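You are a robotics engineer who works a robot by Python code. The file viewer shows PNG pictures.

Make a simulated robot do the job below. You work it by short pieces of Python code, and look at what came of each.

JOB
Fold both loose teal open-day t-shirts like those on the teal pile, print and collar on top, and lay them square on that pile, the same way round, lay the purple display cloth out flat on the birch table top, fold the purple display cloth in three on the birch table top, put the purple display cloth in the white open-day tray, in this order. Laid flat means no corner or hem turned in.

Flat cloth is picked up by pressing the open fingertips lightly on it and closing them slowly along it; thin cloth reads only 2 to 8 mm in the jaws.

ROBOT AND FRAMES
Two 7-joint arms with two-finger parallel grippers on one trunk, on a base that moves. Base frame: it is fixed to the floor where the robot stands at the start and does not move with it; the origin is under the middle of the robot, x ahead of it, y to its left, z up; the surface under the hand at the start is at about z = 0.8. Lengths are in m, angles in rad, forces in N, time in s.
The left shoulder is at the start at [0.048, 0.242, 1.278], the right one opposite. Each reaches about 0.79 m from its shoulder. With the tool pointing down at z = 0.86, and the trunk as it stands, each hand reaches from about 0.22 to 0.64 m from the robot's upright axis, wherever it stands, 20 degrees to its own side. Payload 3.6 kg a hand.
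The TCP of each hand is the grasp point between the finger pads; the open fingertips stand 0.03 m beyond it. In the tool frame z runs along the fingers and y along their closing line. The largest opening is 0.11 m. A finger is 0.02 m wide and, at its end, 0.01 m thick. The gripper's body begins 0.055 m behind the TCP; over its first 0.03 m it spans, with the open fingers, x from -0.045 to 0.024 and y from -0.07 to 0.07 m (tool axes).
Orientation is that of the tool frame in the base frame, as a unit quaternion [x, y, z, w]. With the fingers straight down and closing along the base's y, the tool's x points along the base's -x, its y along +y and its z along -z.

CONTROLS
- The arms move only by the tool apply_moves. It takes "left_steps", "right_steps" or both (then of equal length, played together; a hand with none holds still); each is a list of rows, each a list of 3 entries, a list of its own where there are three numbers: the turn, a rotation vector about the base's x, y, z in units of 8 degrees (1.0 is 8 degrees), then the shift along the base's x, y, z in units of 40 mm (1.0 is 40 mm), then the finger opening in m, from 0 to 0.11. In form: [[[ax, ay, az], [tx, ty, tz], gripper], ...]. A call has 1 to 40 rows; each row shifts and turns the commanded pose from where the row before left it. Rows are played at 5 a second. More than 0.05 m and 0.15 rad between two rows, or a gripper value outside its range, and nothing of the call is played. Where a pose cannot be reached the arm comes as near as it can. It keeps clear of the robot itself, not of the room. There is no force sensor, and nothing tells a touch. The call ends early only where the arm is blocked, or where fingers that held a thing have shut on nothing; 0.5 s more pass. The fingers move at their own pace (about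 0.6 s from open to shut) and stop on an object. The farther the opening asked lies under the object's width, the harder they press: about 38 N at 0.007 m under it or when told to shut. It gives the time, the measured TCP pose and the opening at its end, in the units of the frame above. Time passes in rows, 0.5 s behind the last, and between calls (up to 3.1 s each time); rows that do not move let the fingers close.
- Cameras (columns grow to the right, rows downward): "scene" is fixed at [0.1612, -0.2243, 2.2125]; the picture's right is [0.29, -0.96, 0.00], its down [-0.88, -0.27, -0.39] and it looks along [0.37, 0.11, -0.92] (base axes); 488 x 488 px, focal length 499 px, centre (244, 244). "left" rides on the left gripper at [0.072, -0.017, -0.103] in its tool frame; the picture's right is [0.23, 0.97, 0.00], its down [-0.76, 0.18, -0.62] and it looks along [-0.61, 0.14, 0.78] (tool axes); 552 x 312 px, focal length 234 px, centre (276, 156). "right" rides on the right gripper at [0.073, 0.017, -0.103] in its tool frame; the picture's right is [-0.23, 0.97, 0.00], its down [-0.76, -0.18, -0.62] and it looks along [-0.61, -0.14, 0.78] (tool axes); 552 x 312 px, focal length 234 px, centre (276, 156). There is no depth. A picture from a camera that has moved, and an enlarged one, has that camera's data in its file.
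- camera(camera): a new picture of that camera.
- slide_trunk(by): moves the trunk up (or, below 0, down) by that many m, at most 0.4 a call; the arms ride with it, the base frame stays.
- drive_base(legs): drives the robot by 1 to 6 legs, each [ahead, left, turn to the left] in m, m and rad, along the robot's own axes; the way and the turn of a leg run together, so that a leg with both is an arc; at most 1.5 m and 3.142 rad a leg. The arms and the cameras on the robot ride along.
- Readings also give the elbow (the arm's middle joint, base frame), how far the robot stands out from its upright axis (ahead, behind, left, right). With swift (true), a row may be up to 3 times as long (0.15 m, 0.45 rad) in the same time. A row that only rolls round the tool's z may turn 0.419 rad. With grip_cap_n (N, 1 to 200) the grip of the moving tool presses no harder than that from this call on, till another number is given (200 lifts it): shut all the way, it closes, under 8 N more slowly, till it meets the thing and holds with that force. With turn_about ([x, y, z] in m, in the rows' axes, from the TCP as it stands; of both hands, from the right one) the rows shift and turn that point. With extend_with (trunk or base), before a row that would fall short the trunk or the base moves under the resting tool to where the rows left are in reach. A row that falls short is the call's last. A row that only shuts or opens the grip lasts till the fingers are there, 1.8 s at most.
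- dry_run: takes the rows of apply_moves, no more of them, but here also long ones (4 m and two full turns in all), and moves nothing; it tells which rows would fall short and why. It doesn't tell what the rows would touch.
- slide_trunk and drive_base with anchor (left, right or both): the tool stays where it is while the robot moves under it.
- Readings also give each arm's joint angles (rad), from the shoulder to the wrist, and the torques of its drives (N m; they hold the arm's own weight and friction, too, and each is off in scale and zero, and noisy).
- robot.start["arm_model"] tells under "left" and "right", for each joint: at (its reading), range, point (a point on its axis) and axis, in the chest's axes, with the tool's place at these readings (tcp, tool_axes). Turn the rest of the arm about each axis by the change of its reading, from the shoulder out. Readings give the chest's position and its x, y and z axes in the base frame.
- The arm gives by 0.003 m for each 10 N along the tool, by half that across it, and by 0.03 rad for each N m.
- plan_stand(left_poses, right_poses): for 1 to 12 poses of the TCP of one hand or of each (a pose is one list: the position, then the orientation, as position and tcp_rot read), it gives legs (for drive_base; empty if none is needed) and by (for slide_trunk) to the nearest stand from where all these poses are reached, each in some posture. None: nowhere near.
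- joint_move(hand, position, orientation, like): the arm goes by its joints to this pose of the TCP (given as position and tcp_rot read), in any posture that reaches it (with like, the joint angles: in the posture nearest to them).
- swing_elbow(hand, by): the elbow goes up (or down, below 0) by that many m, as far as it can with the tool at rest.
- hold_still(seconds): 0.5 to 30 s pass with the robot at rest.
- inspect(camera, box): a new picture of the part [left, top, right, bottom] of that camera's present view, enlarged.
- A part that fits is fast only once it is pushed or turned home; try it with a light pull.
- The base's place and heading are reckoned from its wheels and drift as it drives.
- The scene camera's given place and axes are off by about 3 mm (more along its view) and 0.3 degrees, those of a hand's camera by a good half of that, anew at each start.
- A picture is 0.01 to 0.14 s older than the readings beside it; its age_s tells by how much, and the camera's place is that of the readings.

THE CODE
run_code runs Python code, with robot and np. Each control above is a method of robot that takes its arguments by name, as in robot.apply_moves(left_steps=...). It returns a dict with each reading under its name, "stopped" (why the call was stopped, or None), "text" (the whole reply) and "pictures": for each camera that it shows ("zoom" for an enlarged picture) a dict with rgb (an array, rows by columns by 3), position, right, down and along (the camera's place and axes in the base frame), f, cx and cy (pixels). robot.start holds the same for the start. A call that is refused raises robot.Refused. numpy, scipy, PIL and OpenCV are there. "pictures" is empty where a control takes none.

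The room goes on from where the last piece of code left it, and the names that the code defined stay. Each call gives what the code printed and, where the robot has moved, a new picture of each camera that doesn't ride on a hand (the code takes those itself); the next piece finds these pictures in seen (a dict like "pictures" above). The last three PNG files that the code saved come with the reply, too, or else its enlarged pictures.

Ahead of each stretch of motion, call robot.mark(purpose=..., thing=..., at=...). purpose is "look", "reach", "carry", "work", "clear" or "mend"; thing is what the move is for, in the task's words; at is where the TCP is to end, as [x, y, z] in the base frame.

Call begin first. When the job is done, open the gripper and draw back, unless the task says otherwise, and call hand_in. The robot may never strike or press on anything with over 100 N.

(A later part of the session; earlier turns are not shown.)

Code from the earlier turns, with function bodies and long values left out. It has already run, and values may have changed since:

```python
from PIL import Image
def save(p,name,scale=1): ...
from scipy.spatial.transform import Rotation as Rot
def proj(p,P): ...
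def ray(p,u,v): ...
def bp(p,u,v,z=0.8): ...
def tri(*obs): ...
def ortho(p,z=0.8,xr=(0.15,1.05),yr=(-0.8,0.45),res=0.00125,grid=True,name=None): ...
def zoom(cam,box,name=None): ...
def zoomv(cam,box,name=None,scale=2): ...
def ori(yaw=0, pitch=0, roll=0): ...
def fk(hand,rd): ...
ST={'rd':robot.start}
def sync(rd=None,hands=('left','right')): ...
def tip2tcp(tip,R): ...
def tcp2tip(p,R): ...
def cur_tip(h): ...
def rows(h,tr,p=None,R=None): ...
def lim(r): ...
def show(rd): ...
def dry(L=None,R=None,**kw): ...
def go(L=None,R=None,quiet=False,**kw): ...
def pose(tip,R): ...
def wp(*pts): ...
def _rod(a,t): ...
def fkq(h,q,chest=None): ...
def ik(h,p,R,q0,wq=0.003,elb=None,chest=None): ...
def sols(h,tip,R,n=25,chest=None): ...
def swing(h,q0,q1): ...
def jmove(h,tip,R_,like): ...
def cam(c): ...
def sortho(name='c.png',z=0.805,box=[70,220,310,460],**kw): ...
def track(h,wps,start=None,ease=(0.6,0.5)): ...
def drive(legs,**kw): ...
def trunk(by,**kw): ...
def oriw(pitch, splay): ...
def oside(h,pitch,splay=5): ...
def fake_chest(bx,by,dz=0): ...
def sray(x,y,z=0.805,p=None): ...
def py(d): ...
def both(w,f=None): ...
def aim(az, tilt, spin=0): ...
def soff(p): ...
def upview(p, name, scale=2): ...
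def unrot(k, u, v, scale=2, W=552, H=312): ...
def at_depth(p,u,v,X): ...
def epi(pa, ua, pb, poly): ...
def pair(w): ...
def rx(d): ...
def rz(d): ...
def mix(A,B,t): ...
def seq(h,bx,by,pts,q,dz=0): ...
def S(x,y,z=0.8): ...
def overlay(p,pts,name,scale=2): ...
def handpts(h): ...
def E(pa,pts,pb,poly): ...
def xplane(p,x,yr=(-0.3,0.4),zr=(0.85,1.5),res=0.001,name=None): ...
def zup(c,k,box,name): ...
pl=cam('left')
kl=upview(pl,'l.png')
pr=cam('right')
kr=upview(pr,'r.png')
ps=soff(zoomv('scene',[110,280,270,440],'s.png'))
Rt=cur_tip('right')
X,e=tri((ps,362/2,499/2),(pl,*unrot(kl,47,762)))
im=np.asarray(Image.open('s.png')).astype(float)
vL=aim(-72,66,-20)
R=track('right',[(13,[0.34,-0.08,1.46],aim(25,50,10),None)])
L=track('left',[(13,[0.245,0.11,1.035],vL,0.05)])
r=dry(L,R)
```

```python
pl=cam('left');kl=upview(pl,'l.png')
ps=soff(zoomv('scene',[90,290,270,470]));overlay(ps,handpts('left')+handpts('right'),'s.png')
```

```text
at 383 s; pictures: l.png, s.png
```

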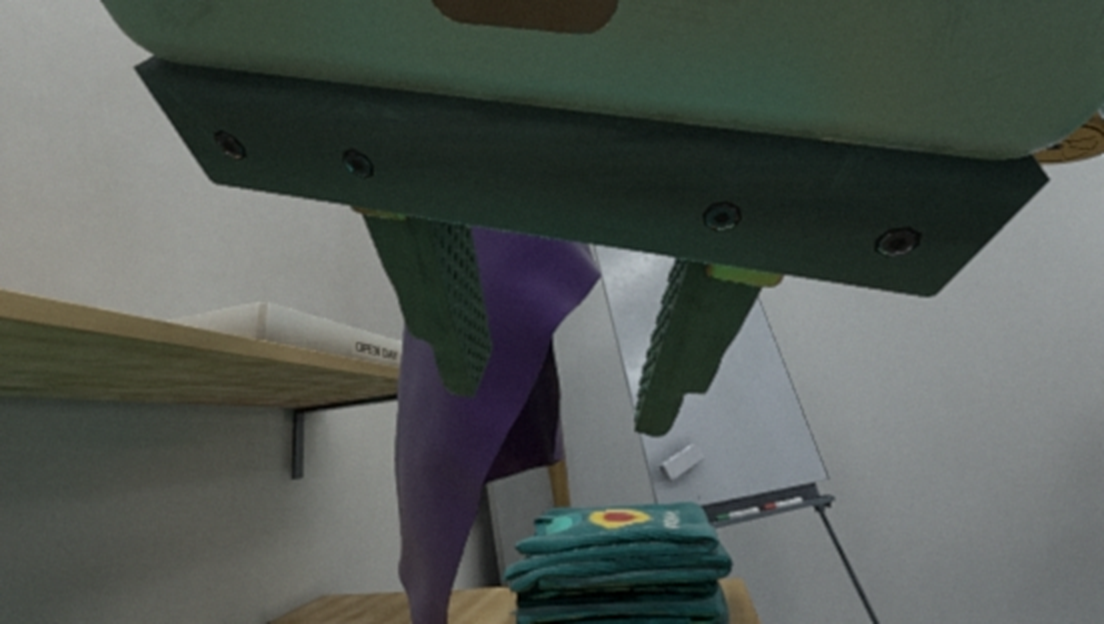

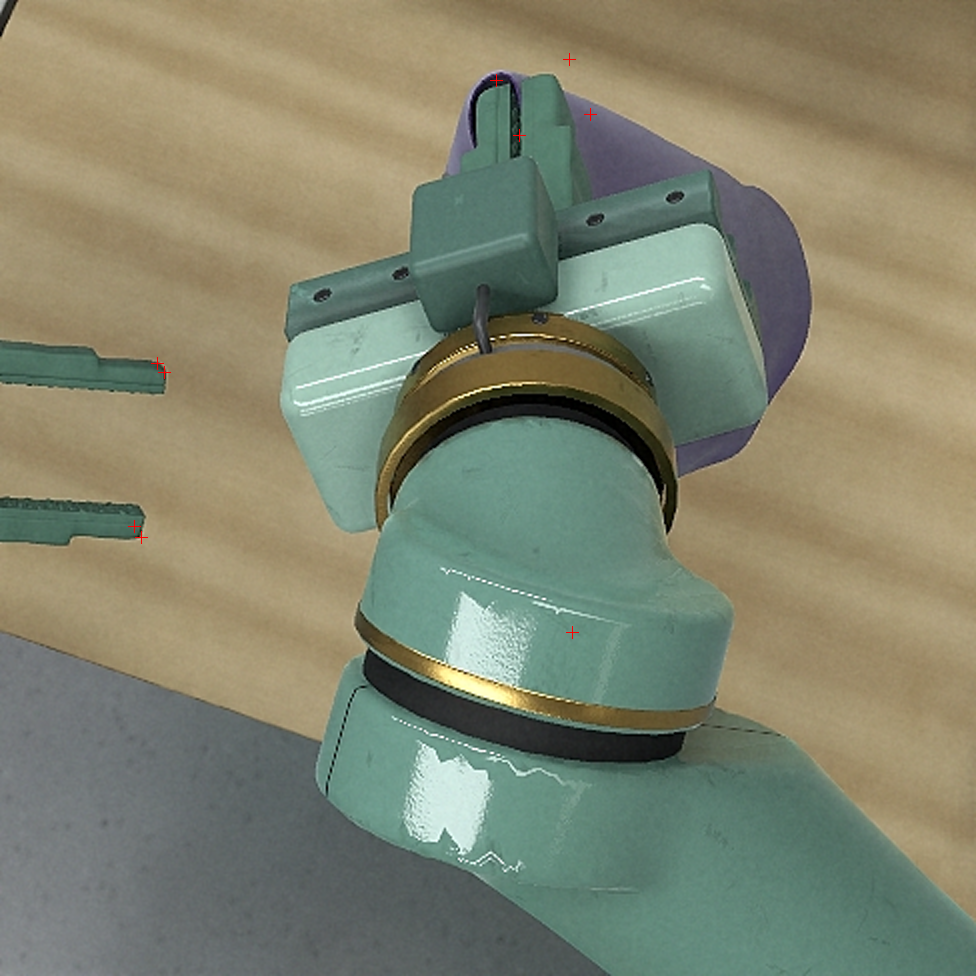

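```python
def gam(name,g=0.55):
    im=np.asarray(Image.open(name)).astype(float);Image.fromarray((255*(im/255)**g).astype(np.uint8)).save(name)
lz=zup('left',kl,(330,220,760,520),'l.png');gam('l.png')
Rt=cur_tip('right');o=np.array(pl['position']);print(o,Rt)
for u,v in [(600,272),(563,460),(552,340),(487,482)]:
    d=ray(pl,*unrot(kl,u,v));print((u,v),[( (o+d*t).round(3),np.linalg.norm(o+d*t-Rt).round(3)) for t in (0.25,0.3,0.35,0.4)])
pr=cam('right');upview(pr,'r.png')
```

```text
[0.2077 0.2569 1.0219] [ 0.34 -0.08  1.46]
(600, 272) [(array([0.236, 0.021, 1.1  ]), np.float64(0.388)), (array([ 0.242, -0.026,  1.116]), np.float64(0.362)), (array([ 0.248, -0.073,  1.132]), np.float64(0.341)), (array([ 0.254, -0.12 ,  1.147]), np.float64(0.327))]
(563, 460) [(array([0.269, 0.015, 1.007]), np.float64(0.468)), (array([ 0.281, -0.033,  1.004]), np.float64(0.462)), (array([ 0.294, -0.082,  1.001]), np.float64(0.461)), (array([ 0.306, -0.13 ,  0.998]), np.float64(0.466))]
(552, 340) [(array([0.267, 0.019, 1.069]), np.float64(0.41)), (array([ 0.279, -0.029,  1.078]), np.float64(0.39)), (array([ 0.291, -0.077,  1.087]), np.float64(0.376)), (array([ 0.303, -0.124,  1.097]), np.float64(0.368))]
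(487, 482) [(array([0.306, 0.028, 1.001]), np.float64(0.473)), (array([ 0.325, -0.018,  0.997]), np.float64(0.468)), (array([ 0.345, -0.064,  0.992]), np.float64(0.468)), (array([ 0.365, -0.11 ,  0.988]), np.float64(0.473))]
at 385 s; pictures: l.png, r.png
```

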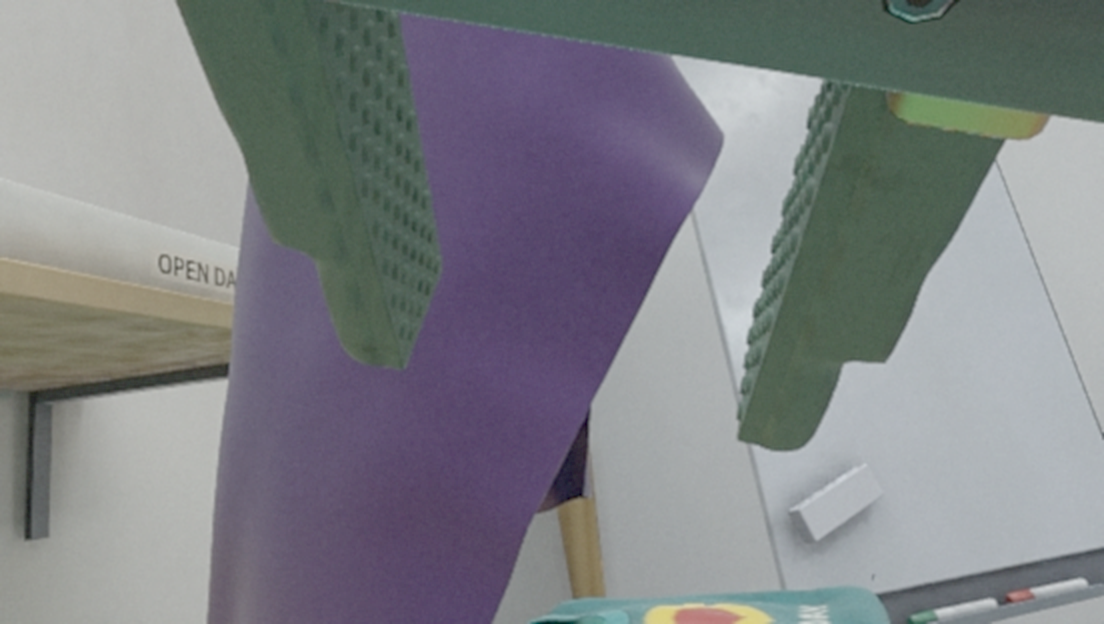

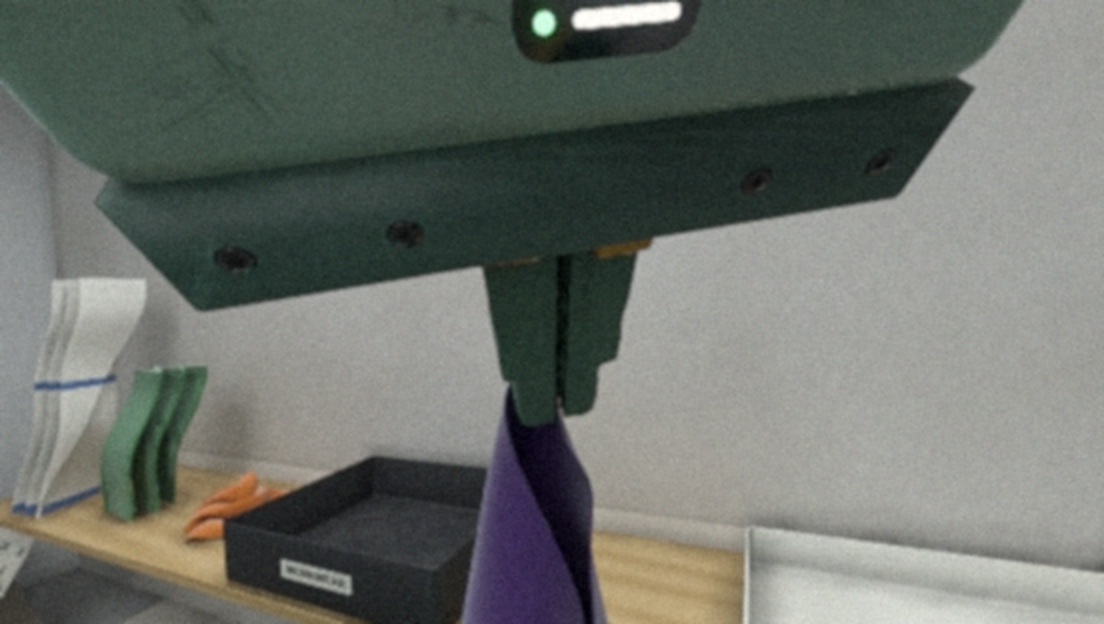

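```python
ims=[]
for i in range(6):
    ST['rd']=robot.hold_still(seconds=0.7)
    p=cam('left');ims.append(np.rot90(np.asarray(p['rgb']),2)[100:312,170:350])
im=np.vstack([np.hstack(ims[:3]),np.hstack(ims[3:])]).astype(float)
Image.fromarray((255*(im/255)**0.6).astype(np.uint8)).resize((1080,848),Image.LANCZOS).save('t.png')
pl=p
```

```text
at 390 s; pictures: scene, t.png
```

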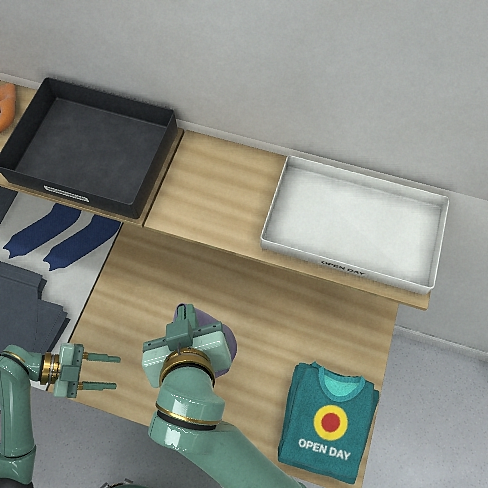

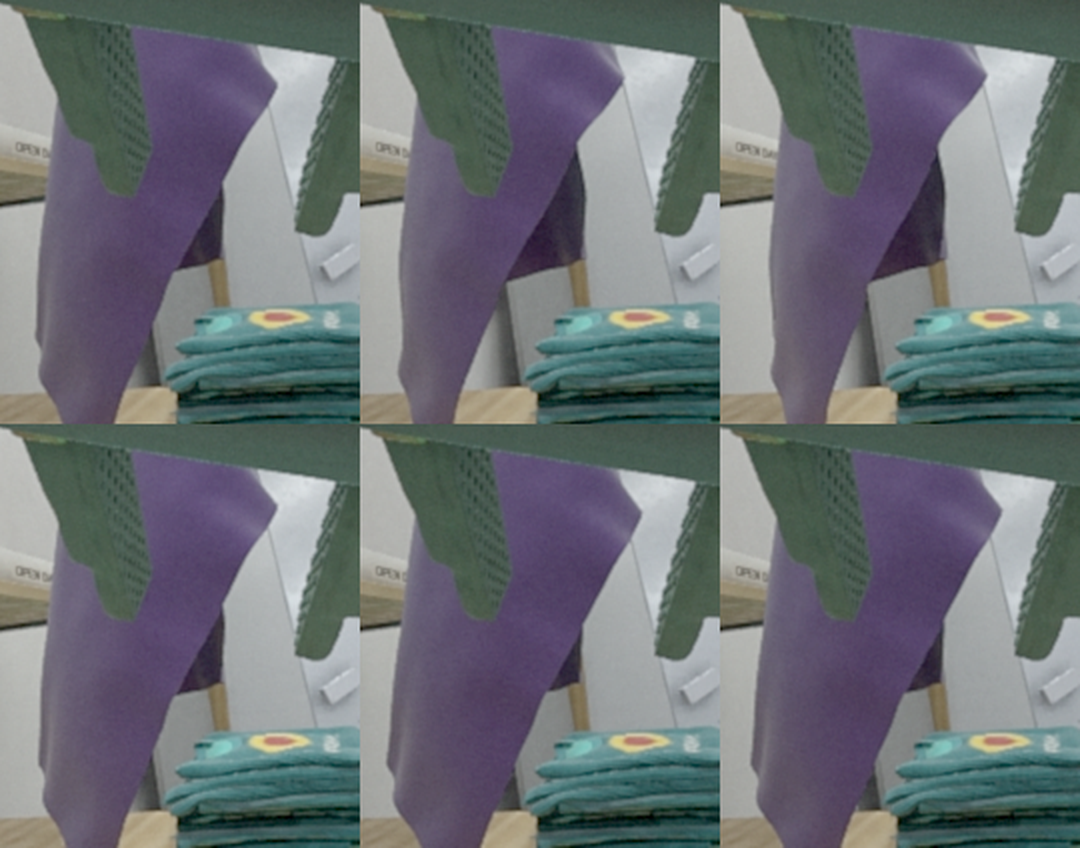

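```python
ST['rd']=robot.hold_still(seconds=12)
ims=[]
for i in range(6):
    ST['rd']=robot.hold_still(seconds=0.7)
    p=cam('left');ims.append(np.rot90(np.asarray(p['rgb']),2)[100:312,170:350])
im=np.vstack([np.hstack(ims[:3]),np.hstack(ims[3:])]).astype(float)
Image.fromarray((255*(im/255)**0.6).astype(np.uint8)).resize((1080,848),Image.LANCZOS).save('t.png')
pl=p
lz=zup('left',kl,(440,300,680,520),'l.png');gam('l.png',0.5)
```

```text
at 408 s; pictures: scene, t.png, l.png
```

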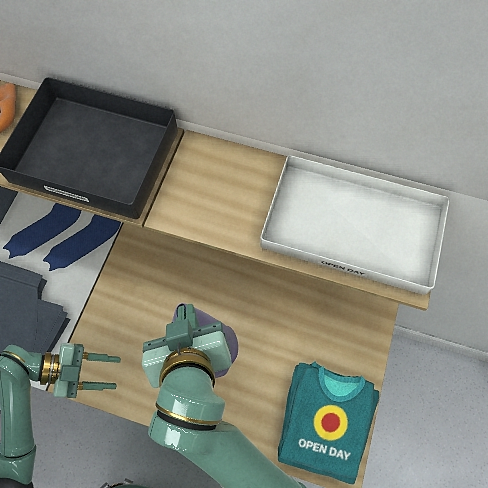

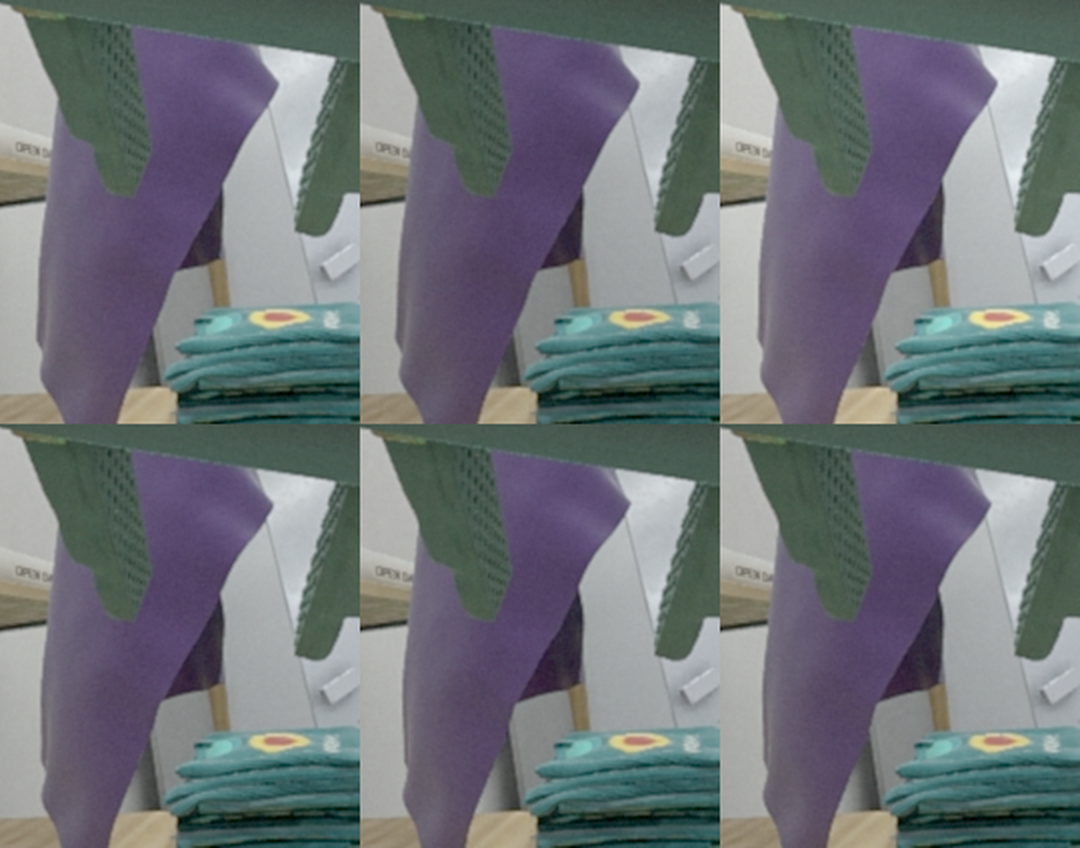

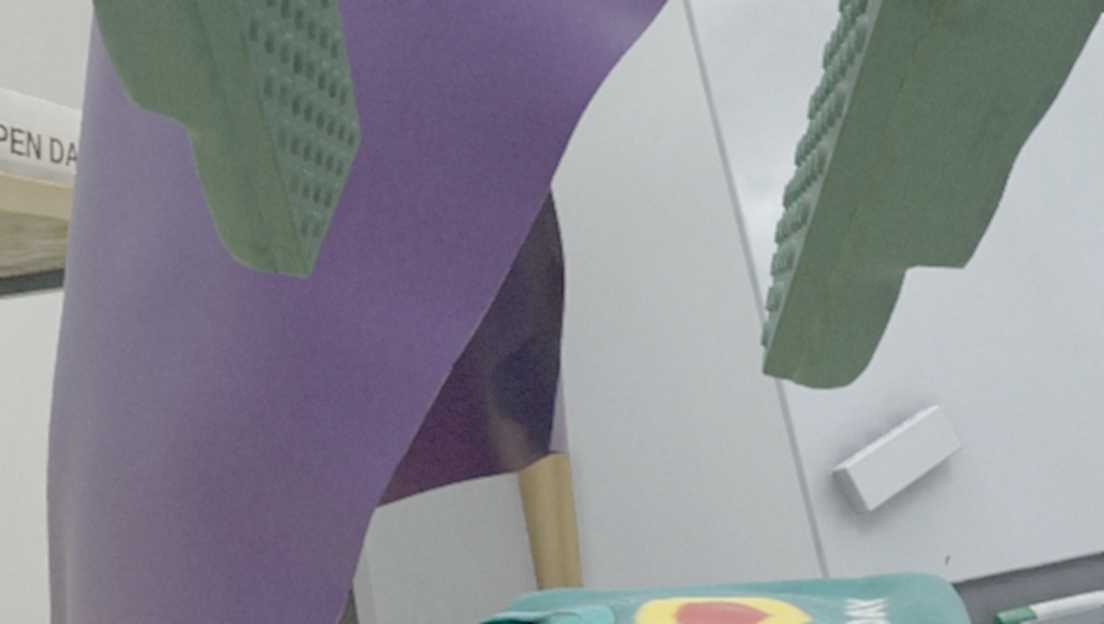

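```python
lz1=lz
robot.mark(purpose='reach',thing='free corner of the purple display cloth',at=[0.275,-0.075,1.015])
vL=aim(-50,88,0)
L=track('left',[(7,[0.235,0.0,1.015],vL,0.05)])
r=dry(L,None)
if 'every row' in r['text']:
    go(L,None)
    ims=[];P2=[]
    for i in range(3):
        p=cam('left');P2.append(p);ims.append(np.rot90(np.asarray(p['rgb']),2)[100:312,170:400])
        if i<2: ST['rd']=robot.hold_still(seconds=1.0)
    im=np.hstack(ims).astype(float)
    Image.fromarray((255*(im/255)**0.6).astype(np.uint8)).resize((1380,424),Image.LANCZOS).save('t.png')
    pl=p;kl=upview(pl,'l.png');gam('l.png',0.7)
```

```text
left_steps 7 [0.018 0.098]
every row is in reach
l tip [ 2.3680e-01 -3.0000e-04  1.0144e+00] err [ 1.8 -0.4 -0.5] rerr 0.003 g 0.0491 elb [-0.1701, 0.2699, 0.9648] q [0.035, 0.087, -0.347, 1.943, 1.265, -0.691, -0.771]
r tip [ 0.341  -0.0798  1.4601] err [0.9 0.3 0.1] rerr 0.006 g 0.0015 elb [0.072, -0.3418, 1.418] q [2.11, 0.445, -1.15, 1.377, 1.986, -1.82, 0.942]
t 410.8 stopped None chest [-0.2039, 0.0107, 1.2785] base [-0.2331, 0.0101, -0.006]
at 413 s; pictures: scene, t.png, l.png
```

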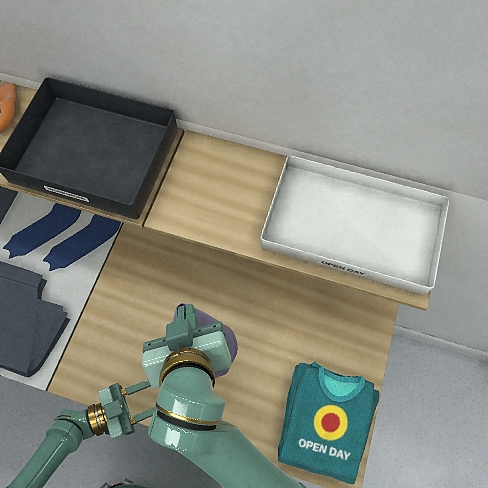

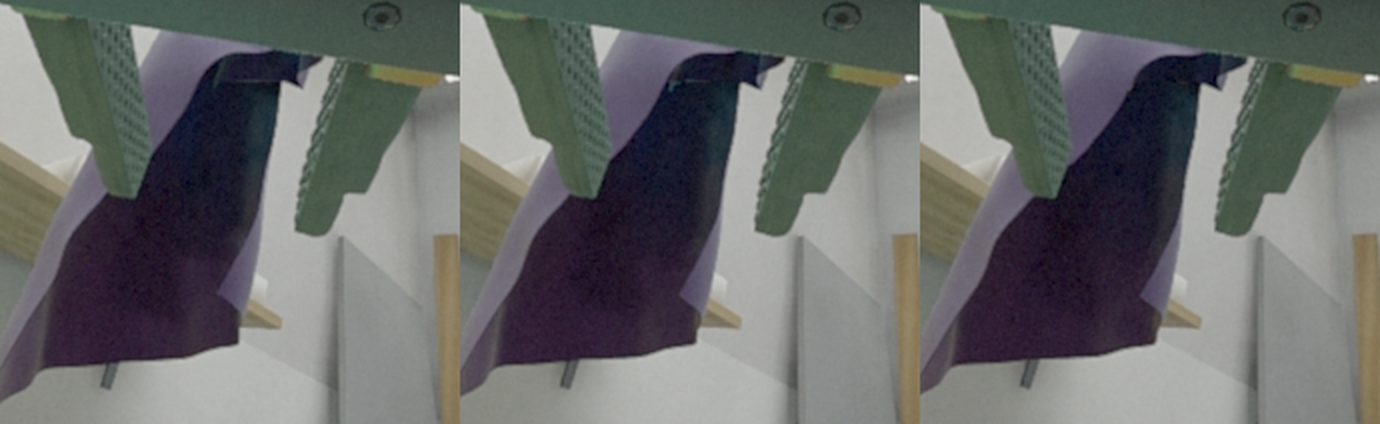

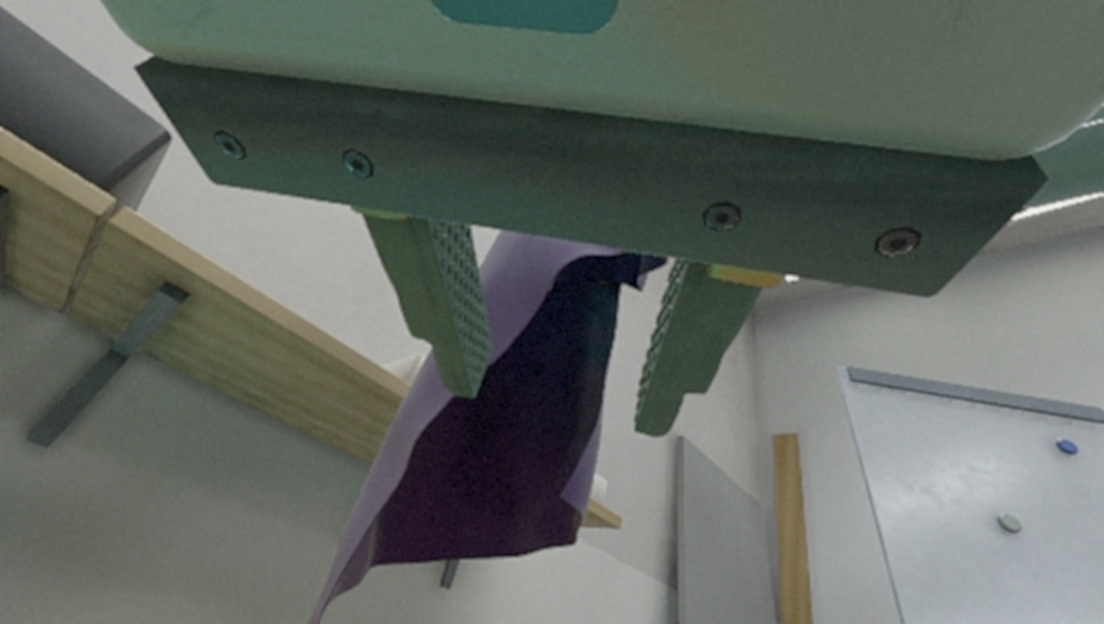

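```python
lz=zup('left',kl,(480,380,700,580),'l.png');gam('l.png',0.55)
X,e=tri((lz1,*unrot(2,551,452)),(pl,*unrot(kl,560,495)));print(X,e,np.linalg.norm(X-cur_tip('right')))
la=zup('left',kl,(520,220,700,330),'a.png');gam('a.png',0.5)
```

```text
[ 0.29182612 -0.07155328  1.00467204] [array([-2.5,  5. ]), array([ 1.9, -2.2])] 0.457947182222052
at 413 s; pictures: l.png, a.png
```

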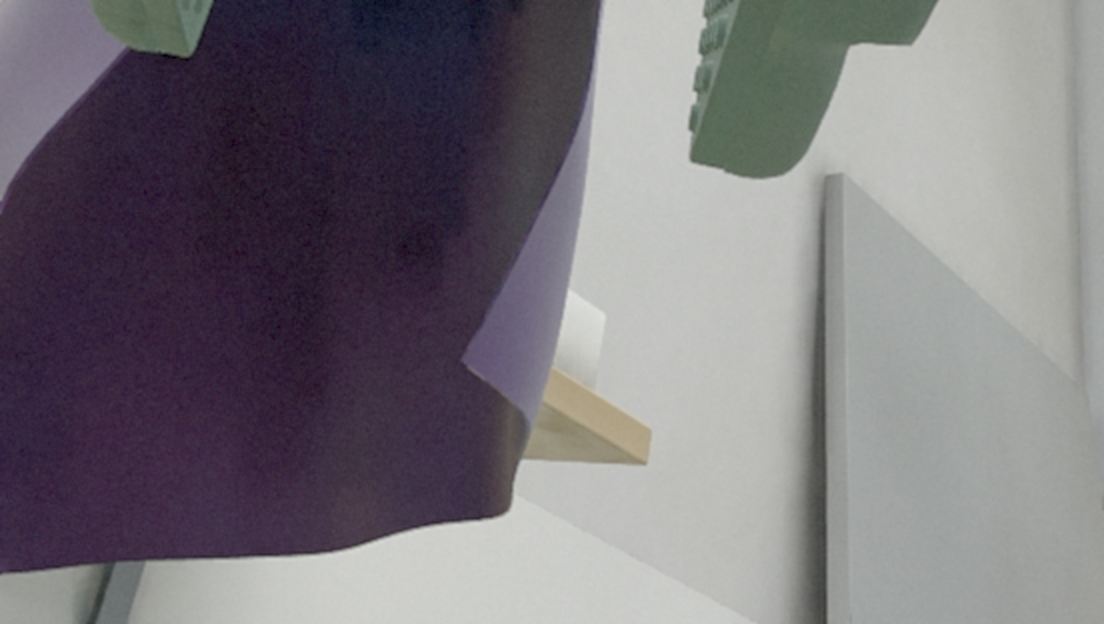

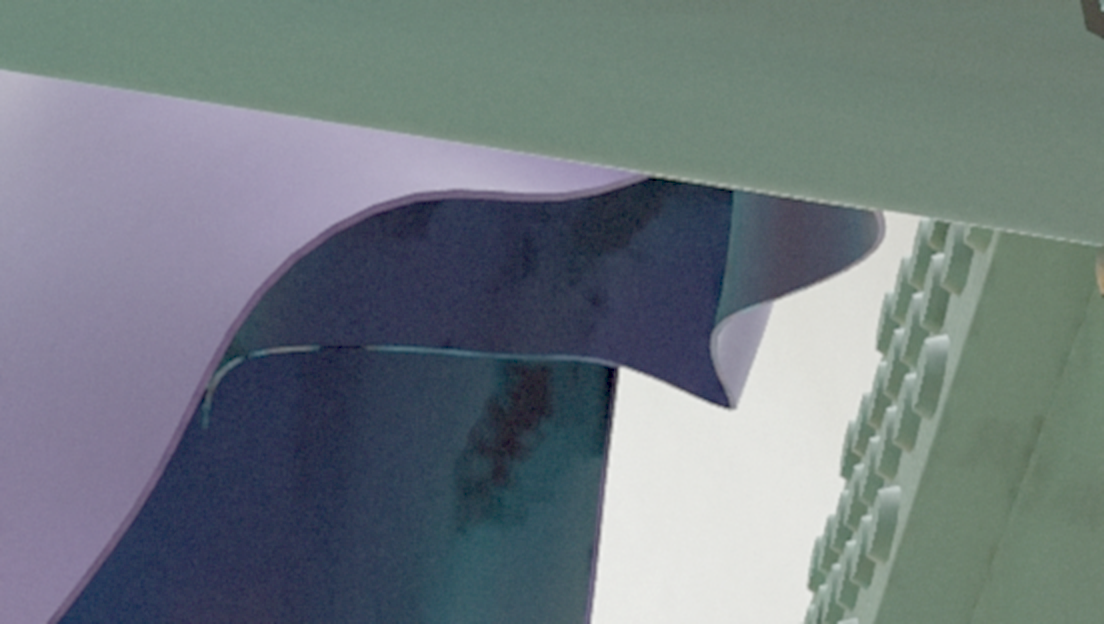

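```python
gL=aim(-55,90,0)
L=track('left',[(4,[0.268,-0.057,1.0135],gL,0.045),(4,[0.293,-0.094,1.0135],gL,0.045)])
r=dry(L,None)
if 'every row' in r['text']:
    go(L,None)
    pl=cam('left');kl=upview(pl,'l.png');gam('l.png',0.7)
```

```text
left_steps 8 [0.019 0.023]
every row is in reach
l tip [ 0.2947 -0.0951  1.0131] err [ 1.7 -1.1 -0.4] rerr 0.002 g 0.0447 elb [-0.0892, 0.215, 0.9811] q [0.305, -0.079, -0.456, 1.545, 1.388, -0.618, -0.986]
r tip [ 0.3408 -0.0803  1.4602] err [ 0.7 -0.1  0.2] rerr 0.006 g 0.0015 elb [0.072, -0.3421, 1.4179] q [2.11, 0.445, -1.15, 1.377, 1.986, -1.82, 0.942]
t 414.9 stopped None chest [-0.2041, 0.0104, 1.2785] base [-0.2331, 0.0101, -0.006]
at 415 s; pictures: scene, l.png
```

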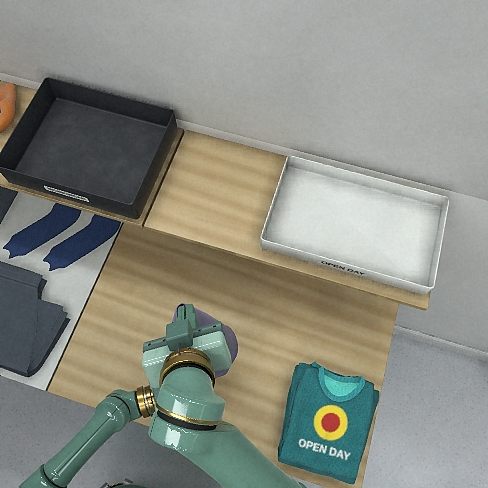

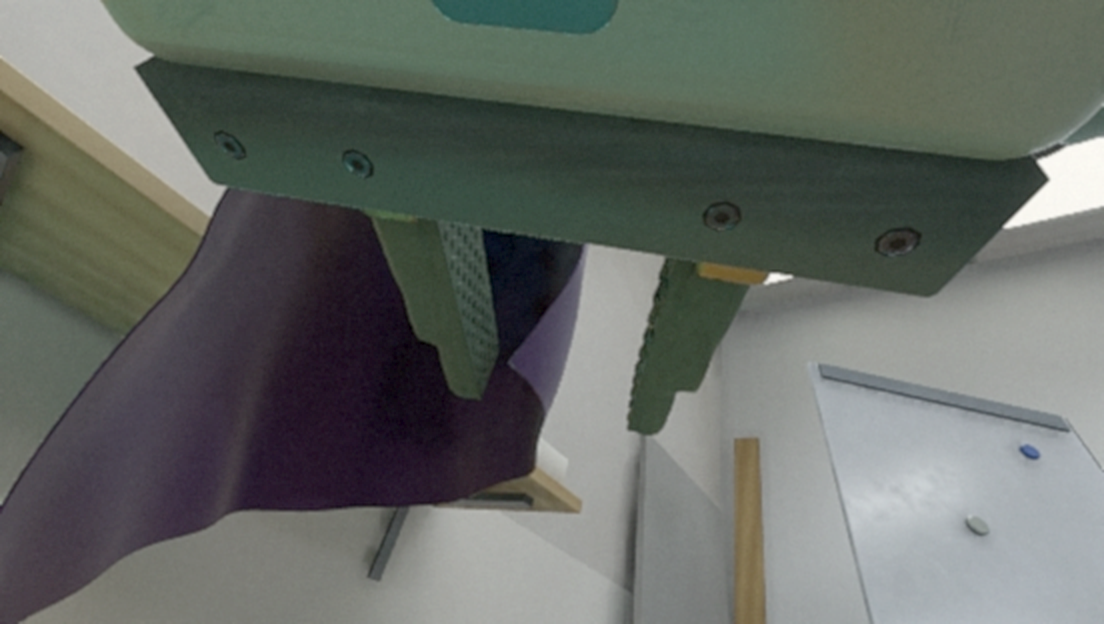

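```python
X,e=tri((lz,*unrot(2,463,357)),(pl,*unrot(kl,510,362)))
rd=ST['rd'];Rl=Rot.from_quat(rd['left_tcp_rot']);tp=tcp2tip(np.array(rd['left_position']),Rl)
print(X,e,'in tool frame from tip',Rl.inv().apply(X-tp).round(4))
X,e=tri((lz1,*unrot(2,551,452)),(pl,*unrot(kl,510,362)));print(X,e,Rl.inv().apply(X-tp).round(4))
```

```text
[ 0.28879603 -0.07011964  1.00635829] [array([ 2.5, -0.3]), array([-1.4,  0.1])] in tool frame from tip [ 0.0067  0.0095 -0.0238]
[ 0.29076989 -0.06886199  1.00425785] [array([-3.3,  3.9]), array([ 3.8, -2.3])] [ 0.0088  0.0118 -0.0237]
at 415 s; pictures: none, as the robot has not moved
```

```python
t=cur_tip('left')+gL.apply([0.001,0.004,0.0])
L=track('left',[(4,t,None,0.0),(1,None,None,0.0)])
go(L,None)
pl=cam('left');kl=upview(pl,'l.png');gam('l.png',0.7)
qL=np.array(ST['rd']['left_joint angles']);qR=np.array(ST['rd']['right_joint angles'])
b=ST['rd']['robot x, y, heading']
print('right')
seq('right',b[0],b[1],[([0.36,-0.14,1.35],aim(33,50,-20)),([0.38,-0.185,1.22],aim(38,48,-55)),([0.50,-0.185,1.12],aim(32,55,-70)),([0.35,-0.185,0.97],aim(30,60,-75)),([0.20,-0.185,0.82],aim(35,68,-75))],qR)
print('left')
seq('left',b[0],b[1],[([0.33,0.1,1.1],aim(-45,70,-40)),([0.38,0.265,1.22],aim(-35,48,-80)),([0.50,0.265,1.12],aim(-30,55,-90)),([0.35,0.265,0.97],aim(-25,62,-90)),([0.20,0.265,0.82],aim(-25,75,-90))],qL)
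```

```text
l tip [ 0.2974 -0.0926  1.0123] err [ 1.1 -0.9 -0.2] rerr 0.002 g 0.0018 elb [-0.086, 0.216, 0.9821] q [0.314, -0.073, -0.452, 1.536, 1.401, -0.62, -0.991]
r tip [ 0.3408 -0.0804  1.4602] err [ 0.7 -0.2  0.2] rerr 0.006 g 0.0015 elb [0.0712, -0.3423, 1.4179] q [2.11, 0.445, -1.15, 1.377, 1.986, -1.82, 0.942]
t 416.1 stopped None chest [-0.2041, 0.0103, 1.2785] base [-0.2331, 0.0101, -0.006]
right
r [ 0.36 -0.14  1.35] e 0.0000 [ 1.84  0.72 -1.13  1.62  1.9  -1.55  1.16] elb [ 0.06 -0.42  1.34] wr [ 0.22 -0.23  1.49]
r [ 0.38  -0.185  1.22 ] e 0.0000 [ 1.57  0.87 -1.17  1.66  1.81 -1.27  1.43] elb [ 0.04 -0.45  1.27] wr [ 0.25 -0.29  1.37]
r [ 0.5   -0.185  1.12 ] e 0.0000 [ 1.38  0.61 -1.17  1.15  1.6  -0.87  1.33] elb [ 0.08 -0.39  1.22] wr [ 0.35 -0.28  1.25]
r [ 0.35  -0.185  0.97 ] e 0.0000 [ 0.65  0.85 -0.87  1.79  0.8  -0.63  1.84] elb [-0.05 -0.45  1.1 ] wr [ 0.19 -0.28  1.08]
r [ 0.2   -0.185  0.82 ] e 0.0000 [-0.02  0.77 -0.65  1.7   0.42  0.03  1.44] elb [-0.19 -0.43  1.04] wr [ 0.03 -0.3   0.9 ]
left
l [0.33 0.1  1.1 ] e 0.0000 [ 0.51  0.37 -0.31  1.96  1.2  -1.2  -0.61] elb [-0.04  0.36  1.02] wr [0.18 0.25 1.18]
l [0.38  0.265 1.22 ] e 0.0000 [ 1.12  0.68 -0.39  1.64  1.73 -1.84 -0.9 ] elb [0.05 0.44 1.17] wr [0.25 0.36 1.37]
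l [0.5   0.265 1.12 ] e 0.0000 [ 1.09  0.46 -0.42  1.12  1.36 -1.28 -1.59] elb [0.07 0.38 1.15] wr [0.34 0.36 1.25]
l [0.35  0.265 0.97 ] e 0.0000 [ 0.37  0.77 -0.46  1.78  0.93 -0.69 -1.32] elb [-0.09  0.46  1.06] wr [0.17 0.35 1.07]
l [0.2   0.265 0.82 ] e 0.0000 [-0.17  0.72 -0.48  1.62  0.53  0.26 -1.69] elb [-0.22  0.45  1.03] wr [0.01 0.35 0.88]
at 416 s; pictures: scene, l.png
```

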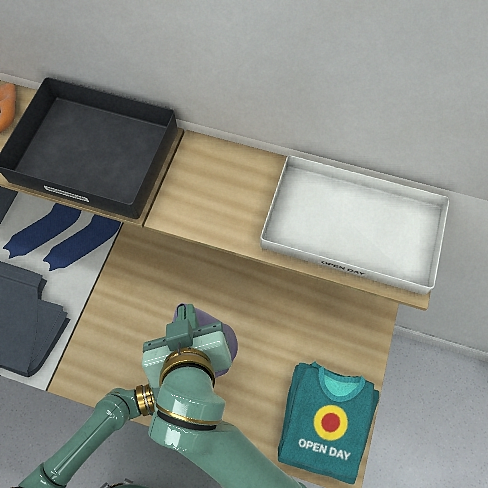

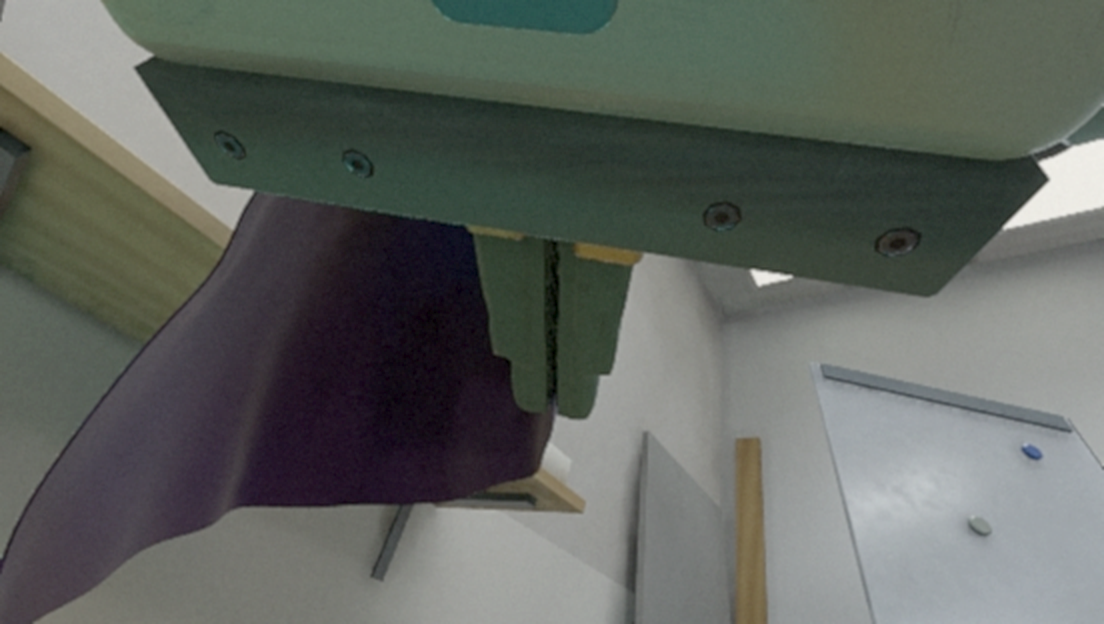

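```python
robot.mark(purpose='work',thing='spread the purple display cloth',at=[0.38,0.27,1.27])
L=track('left',[(6,[0.22,-0.10,1.08],aim(-55,85,-10),None),(7,[0.22,0.06,1.18],aim(-55,70,-35),None),(8,[0.39,0.255,1.25],aim(-35,48,-80),None)])
R=track('right',[(6,[0.42,-0.04,1.44],aim(25,52,-2),None),(7,[0.44,-0.11,1.36],aim(30,50,-25),None),(8,[0.40,-0.18,1.25],aim(35,48,-60),None)])
print(max(np.linalg.norm(tcp2tip(a[0],a[1])-tcp2tip(b_[0],b_[1])) for a,b_ in zip(L,R)))
r=dry(L,R)
if 'every row' in r['text']:
    go(L,R)
    pl=cam('left');kl=upview(pl,'l.png');pr=cam('right');kr=upview(pr,'r.png')
    ps=soff(zoomv('scene',[20,150,340,470],'s.png'))
```

```text
0.4426597614246843
left_steps 21 [0.04  0.096]
right_steps 21 [0.02 0.07]
every row is in reach
l tip [0.3913 0.2549 1.2494] err [ 1.3 -0.2 -0.6] rerr 0.005 g 0.0018 elb [0.0668, 0.419, 1.1912] q [1.216, 0.6, -0.38, 1.564, 1.735, -1.943, -0.852]
r tip [ 0.4003 -0.1803  1.2495] err [ 0.4 -0.3 -0.4] rerr 0.005 g 0.0015 elb [0.0539, -0.434, 1.2839] q [1.628, 0.787, -1.145, 1.55, 1.82, -1.365, 1.573]
t 421.4 stopped None chest [-0.2039, 0.0104, 1.278] base [-0.2331, 0.0101, -0.006]
at 423 s; pictures: scene, l.png, r.png, s.png
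```

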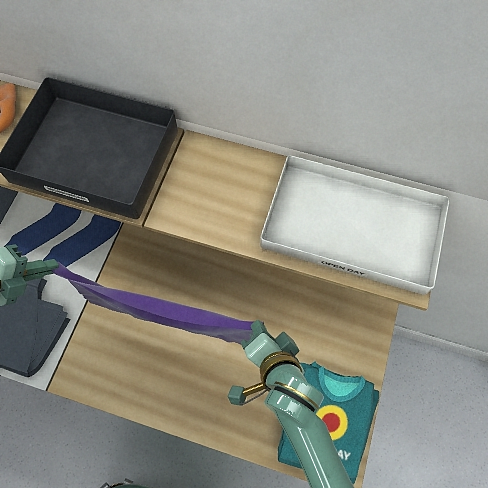

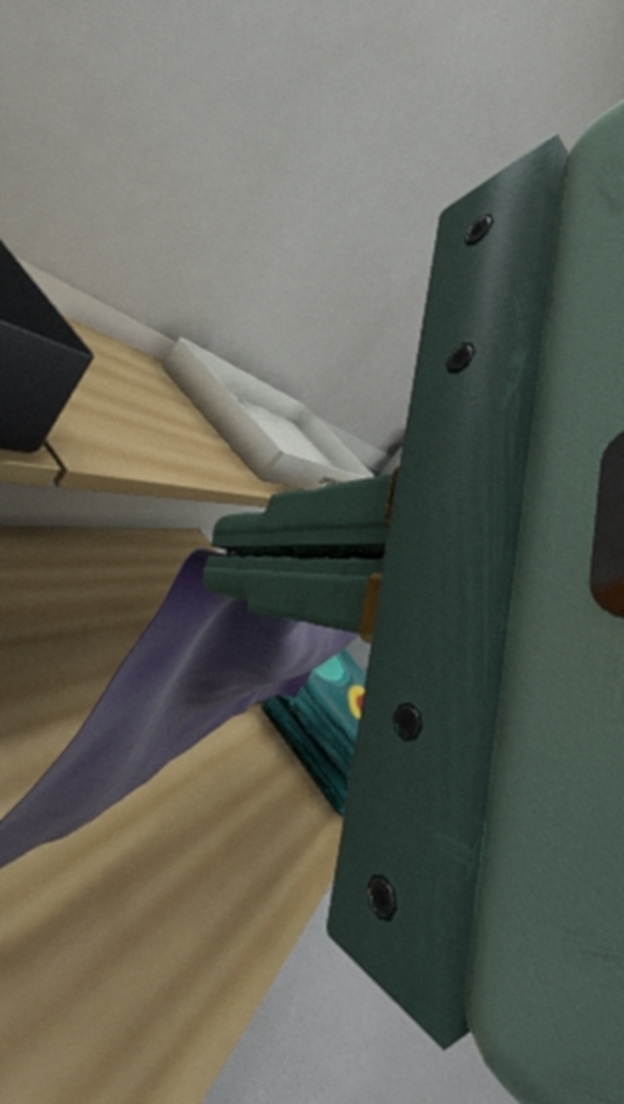

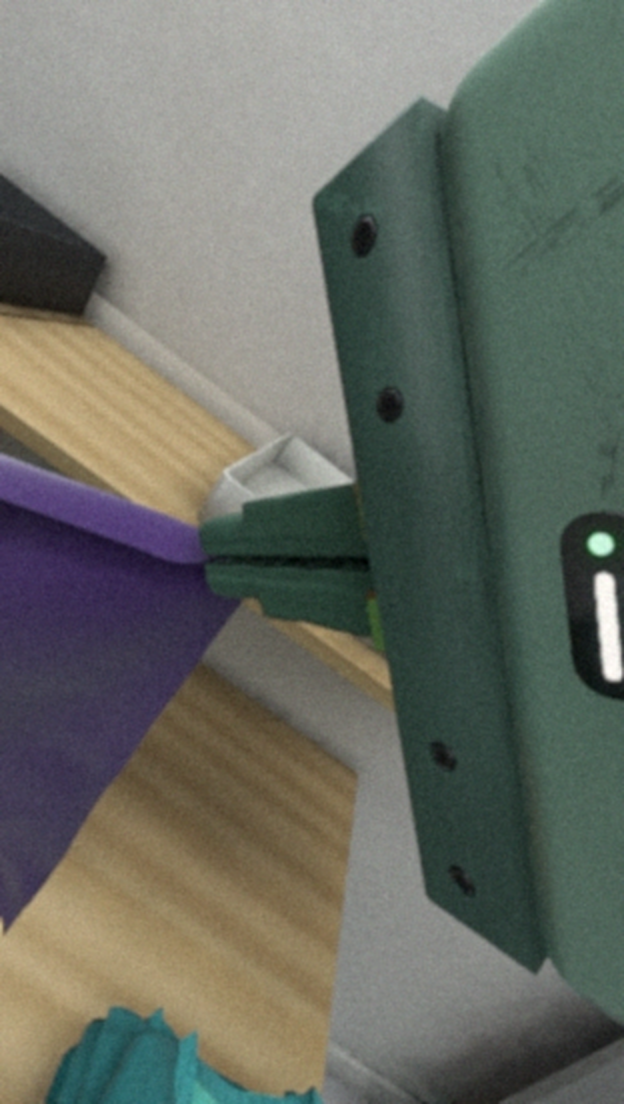

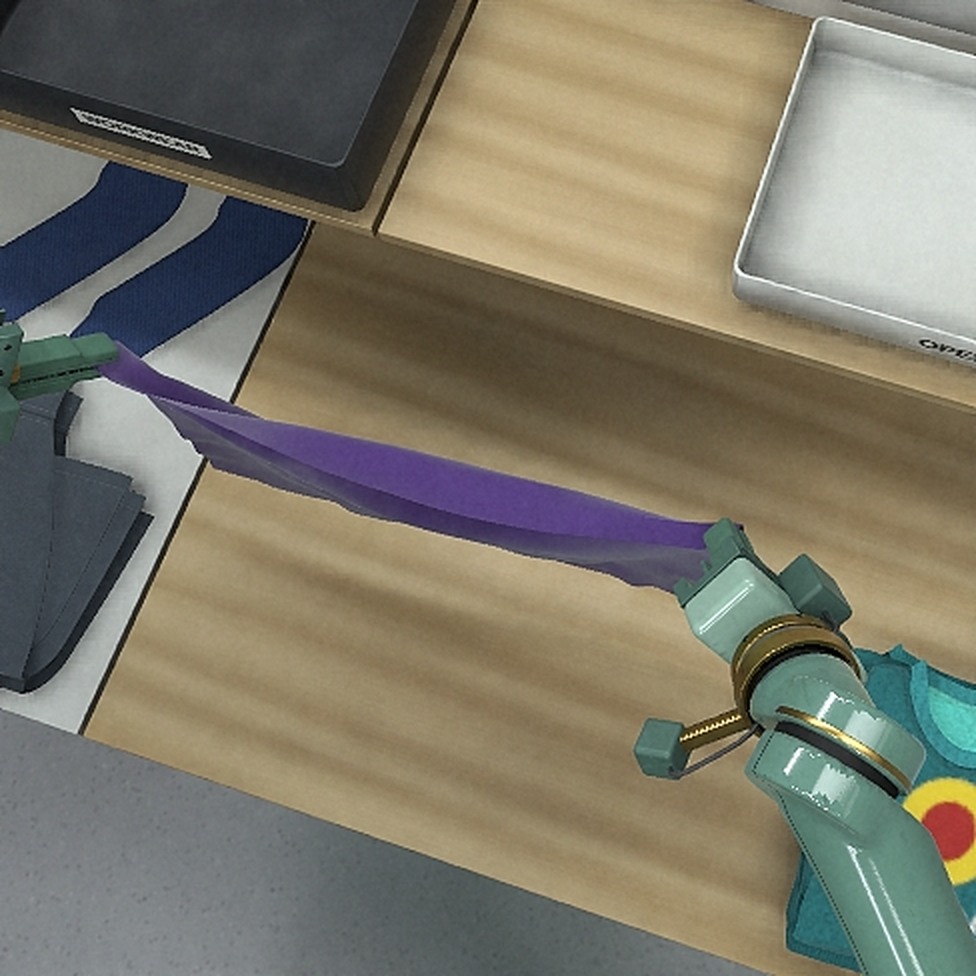

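```python
def onx(p,u,v,x):
    d=ray(p,u,v);o=np.array(p['position']);return o+d*(x-o[0])/d[0]
for x in(0.40,0.41,0.42): print(onx(pr,*unrot(kr,5,932),x).round(3),onx(ps,213/2,468/2,x).round(3))
print(tri((pr,*unrot(kr,5,932)),(pl,*unrot(kl,297,695))))
for z in (0.92,0.94,0.96): print(z,bp(ps,213/2,468/2,z).round(3),bp(ps,670/2,590/2,z).round(3))
```

```text
[ 0.4   -0.203  0.969] [0.4   0.278 0.931]
[ 0.41  -0.204  0.942] [0.41  0.299 0.877]
[ 0.42  -0.205  0.915] [0.42  0.32  0.822]
(array([ 0.39704204, -0.20162794,  0.94038229]), [array([-12. , -10.7]), array([ 4.6, -1.2])])
0.92 [0.402 0.282 0.92 ] [ 0.416 -0.133  0.92 ]
0.94 [0.398 0.274 0.94 ] [ 0.412 -0.134  0.94 ]
0.96 [0.395 0.267 0.96 ] [ 0.408 -0.136  0.96 ]
at 423 s; pictures: none, as the robot has not moved
```

```python
robot.mark(purpose='carry',thing='lay the purple display cloth flat on the birch table top',at=[0.18,0.275,0.835])
W=[(6,0.495,1.175,(-25,58,-85),(25,58,-70)),(4,0.52,1.12,(-20,62,-90),(20,62,-75)),(4,0.47,1.085,(-22,60,-90),(22,60,-78)),(6,0.35,0.985,(-25,55,-90),(25,55,-80)),(5,0.255,0.885,(-25,54,-90),(25,54,-82)),(4,0.200,0.826,(-25,54,-90),(25,54,-84))]
L=track('left',[(n,[x,0.265,z],aim(*a),None) for n,x,z,a,b_ in W])
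R=track('right',[(n,[x+0.003,-0.184,z],aim(*b_),None) for n,x,z,a,b_ in W])
r=dry(L,R)
if 'every row' in r['text']:
    go(L[:10],R[:10],quiet=True) if False else None
    go(L,R)
    sortho('o.png',0.803,[30,200,330,488],xr=(0.08,0.62),yr=(-0.32,0.38),res=0.0007)
    pl=cam('left');kl=upview(pl,'l.png');pr=cam('right');kr=upview(pr,'r.png')
```

```text
left_steps 29 [0.029 0.037]
right_steps 29 [0.029 0.06 ]
every row is in reach
l tip [0.2019 0.2646 0.8263] err [ 1.9 -0.4  0.4] rerr 0.002 g 0.0018 elb [-0.2331, 0.4151, 1.0139] q [-0.213, 0.565, -0.178, 1.88, 0.827, -0.616, -1.653]
r tip [ 0.204  -0.1844  0.8256] err [ 1.  -0.4 -0.4] rerr 0.006 g 0.0015 elb [-0.1431, -0.4551, 1.0621] q [0.194, 0.873, -0.916, 1.908, -0.007, -0.588, 2.588]
t 429.7 stopped None chest [-0.2042, 0.0104, 1.2782] base [-0.2331, 0.0101, -0.006]
at 430 s; pictures: scene, o.png, l.png, r.png
```

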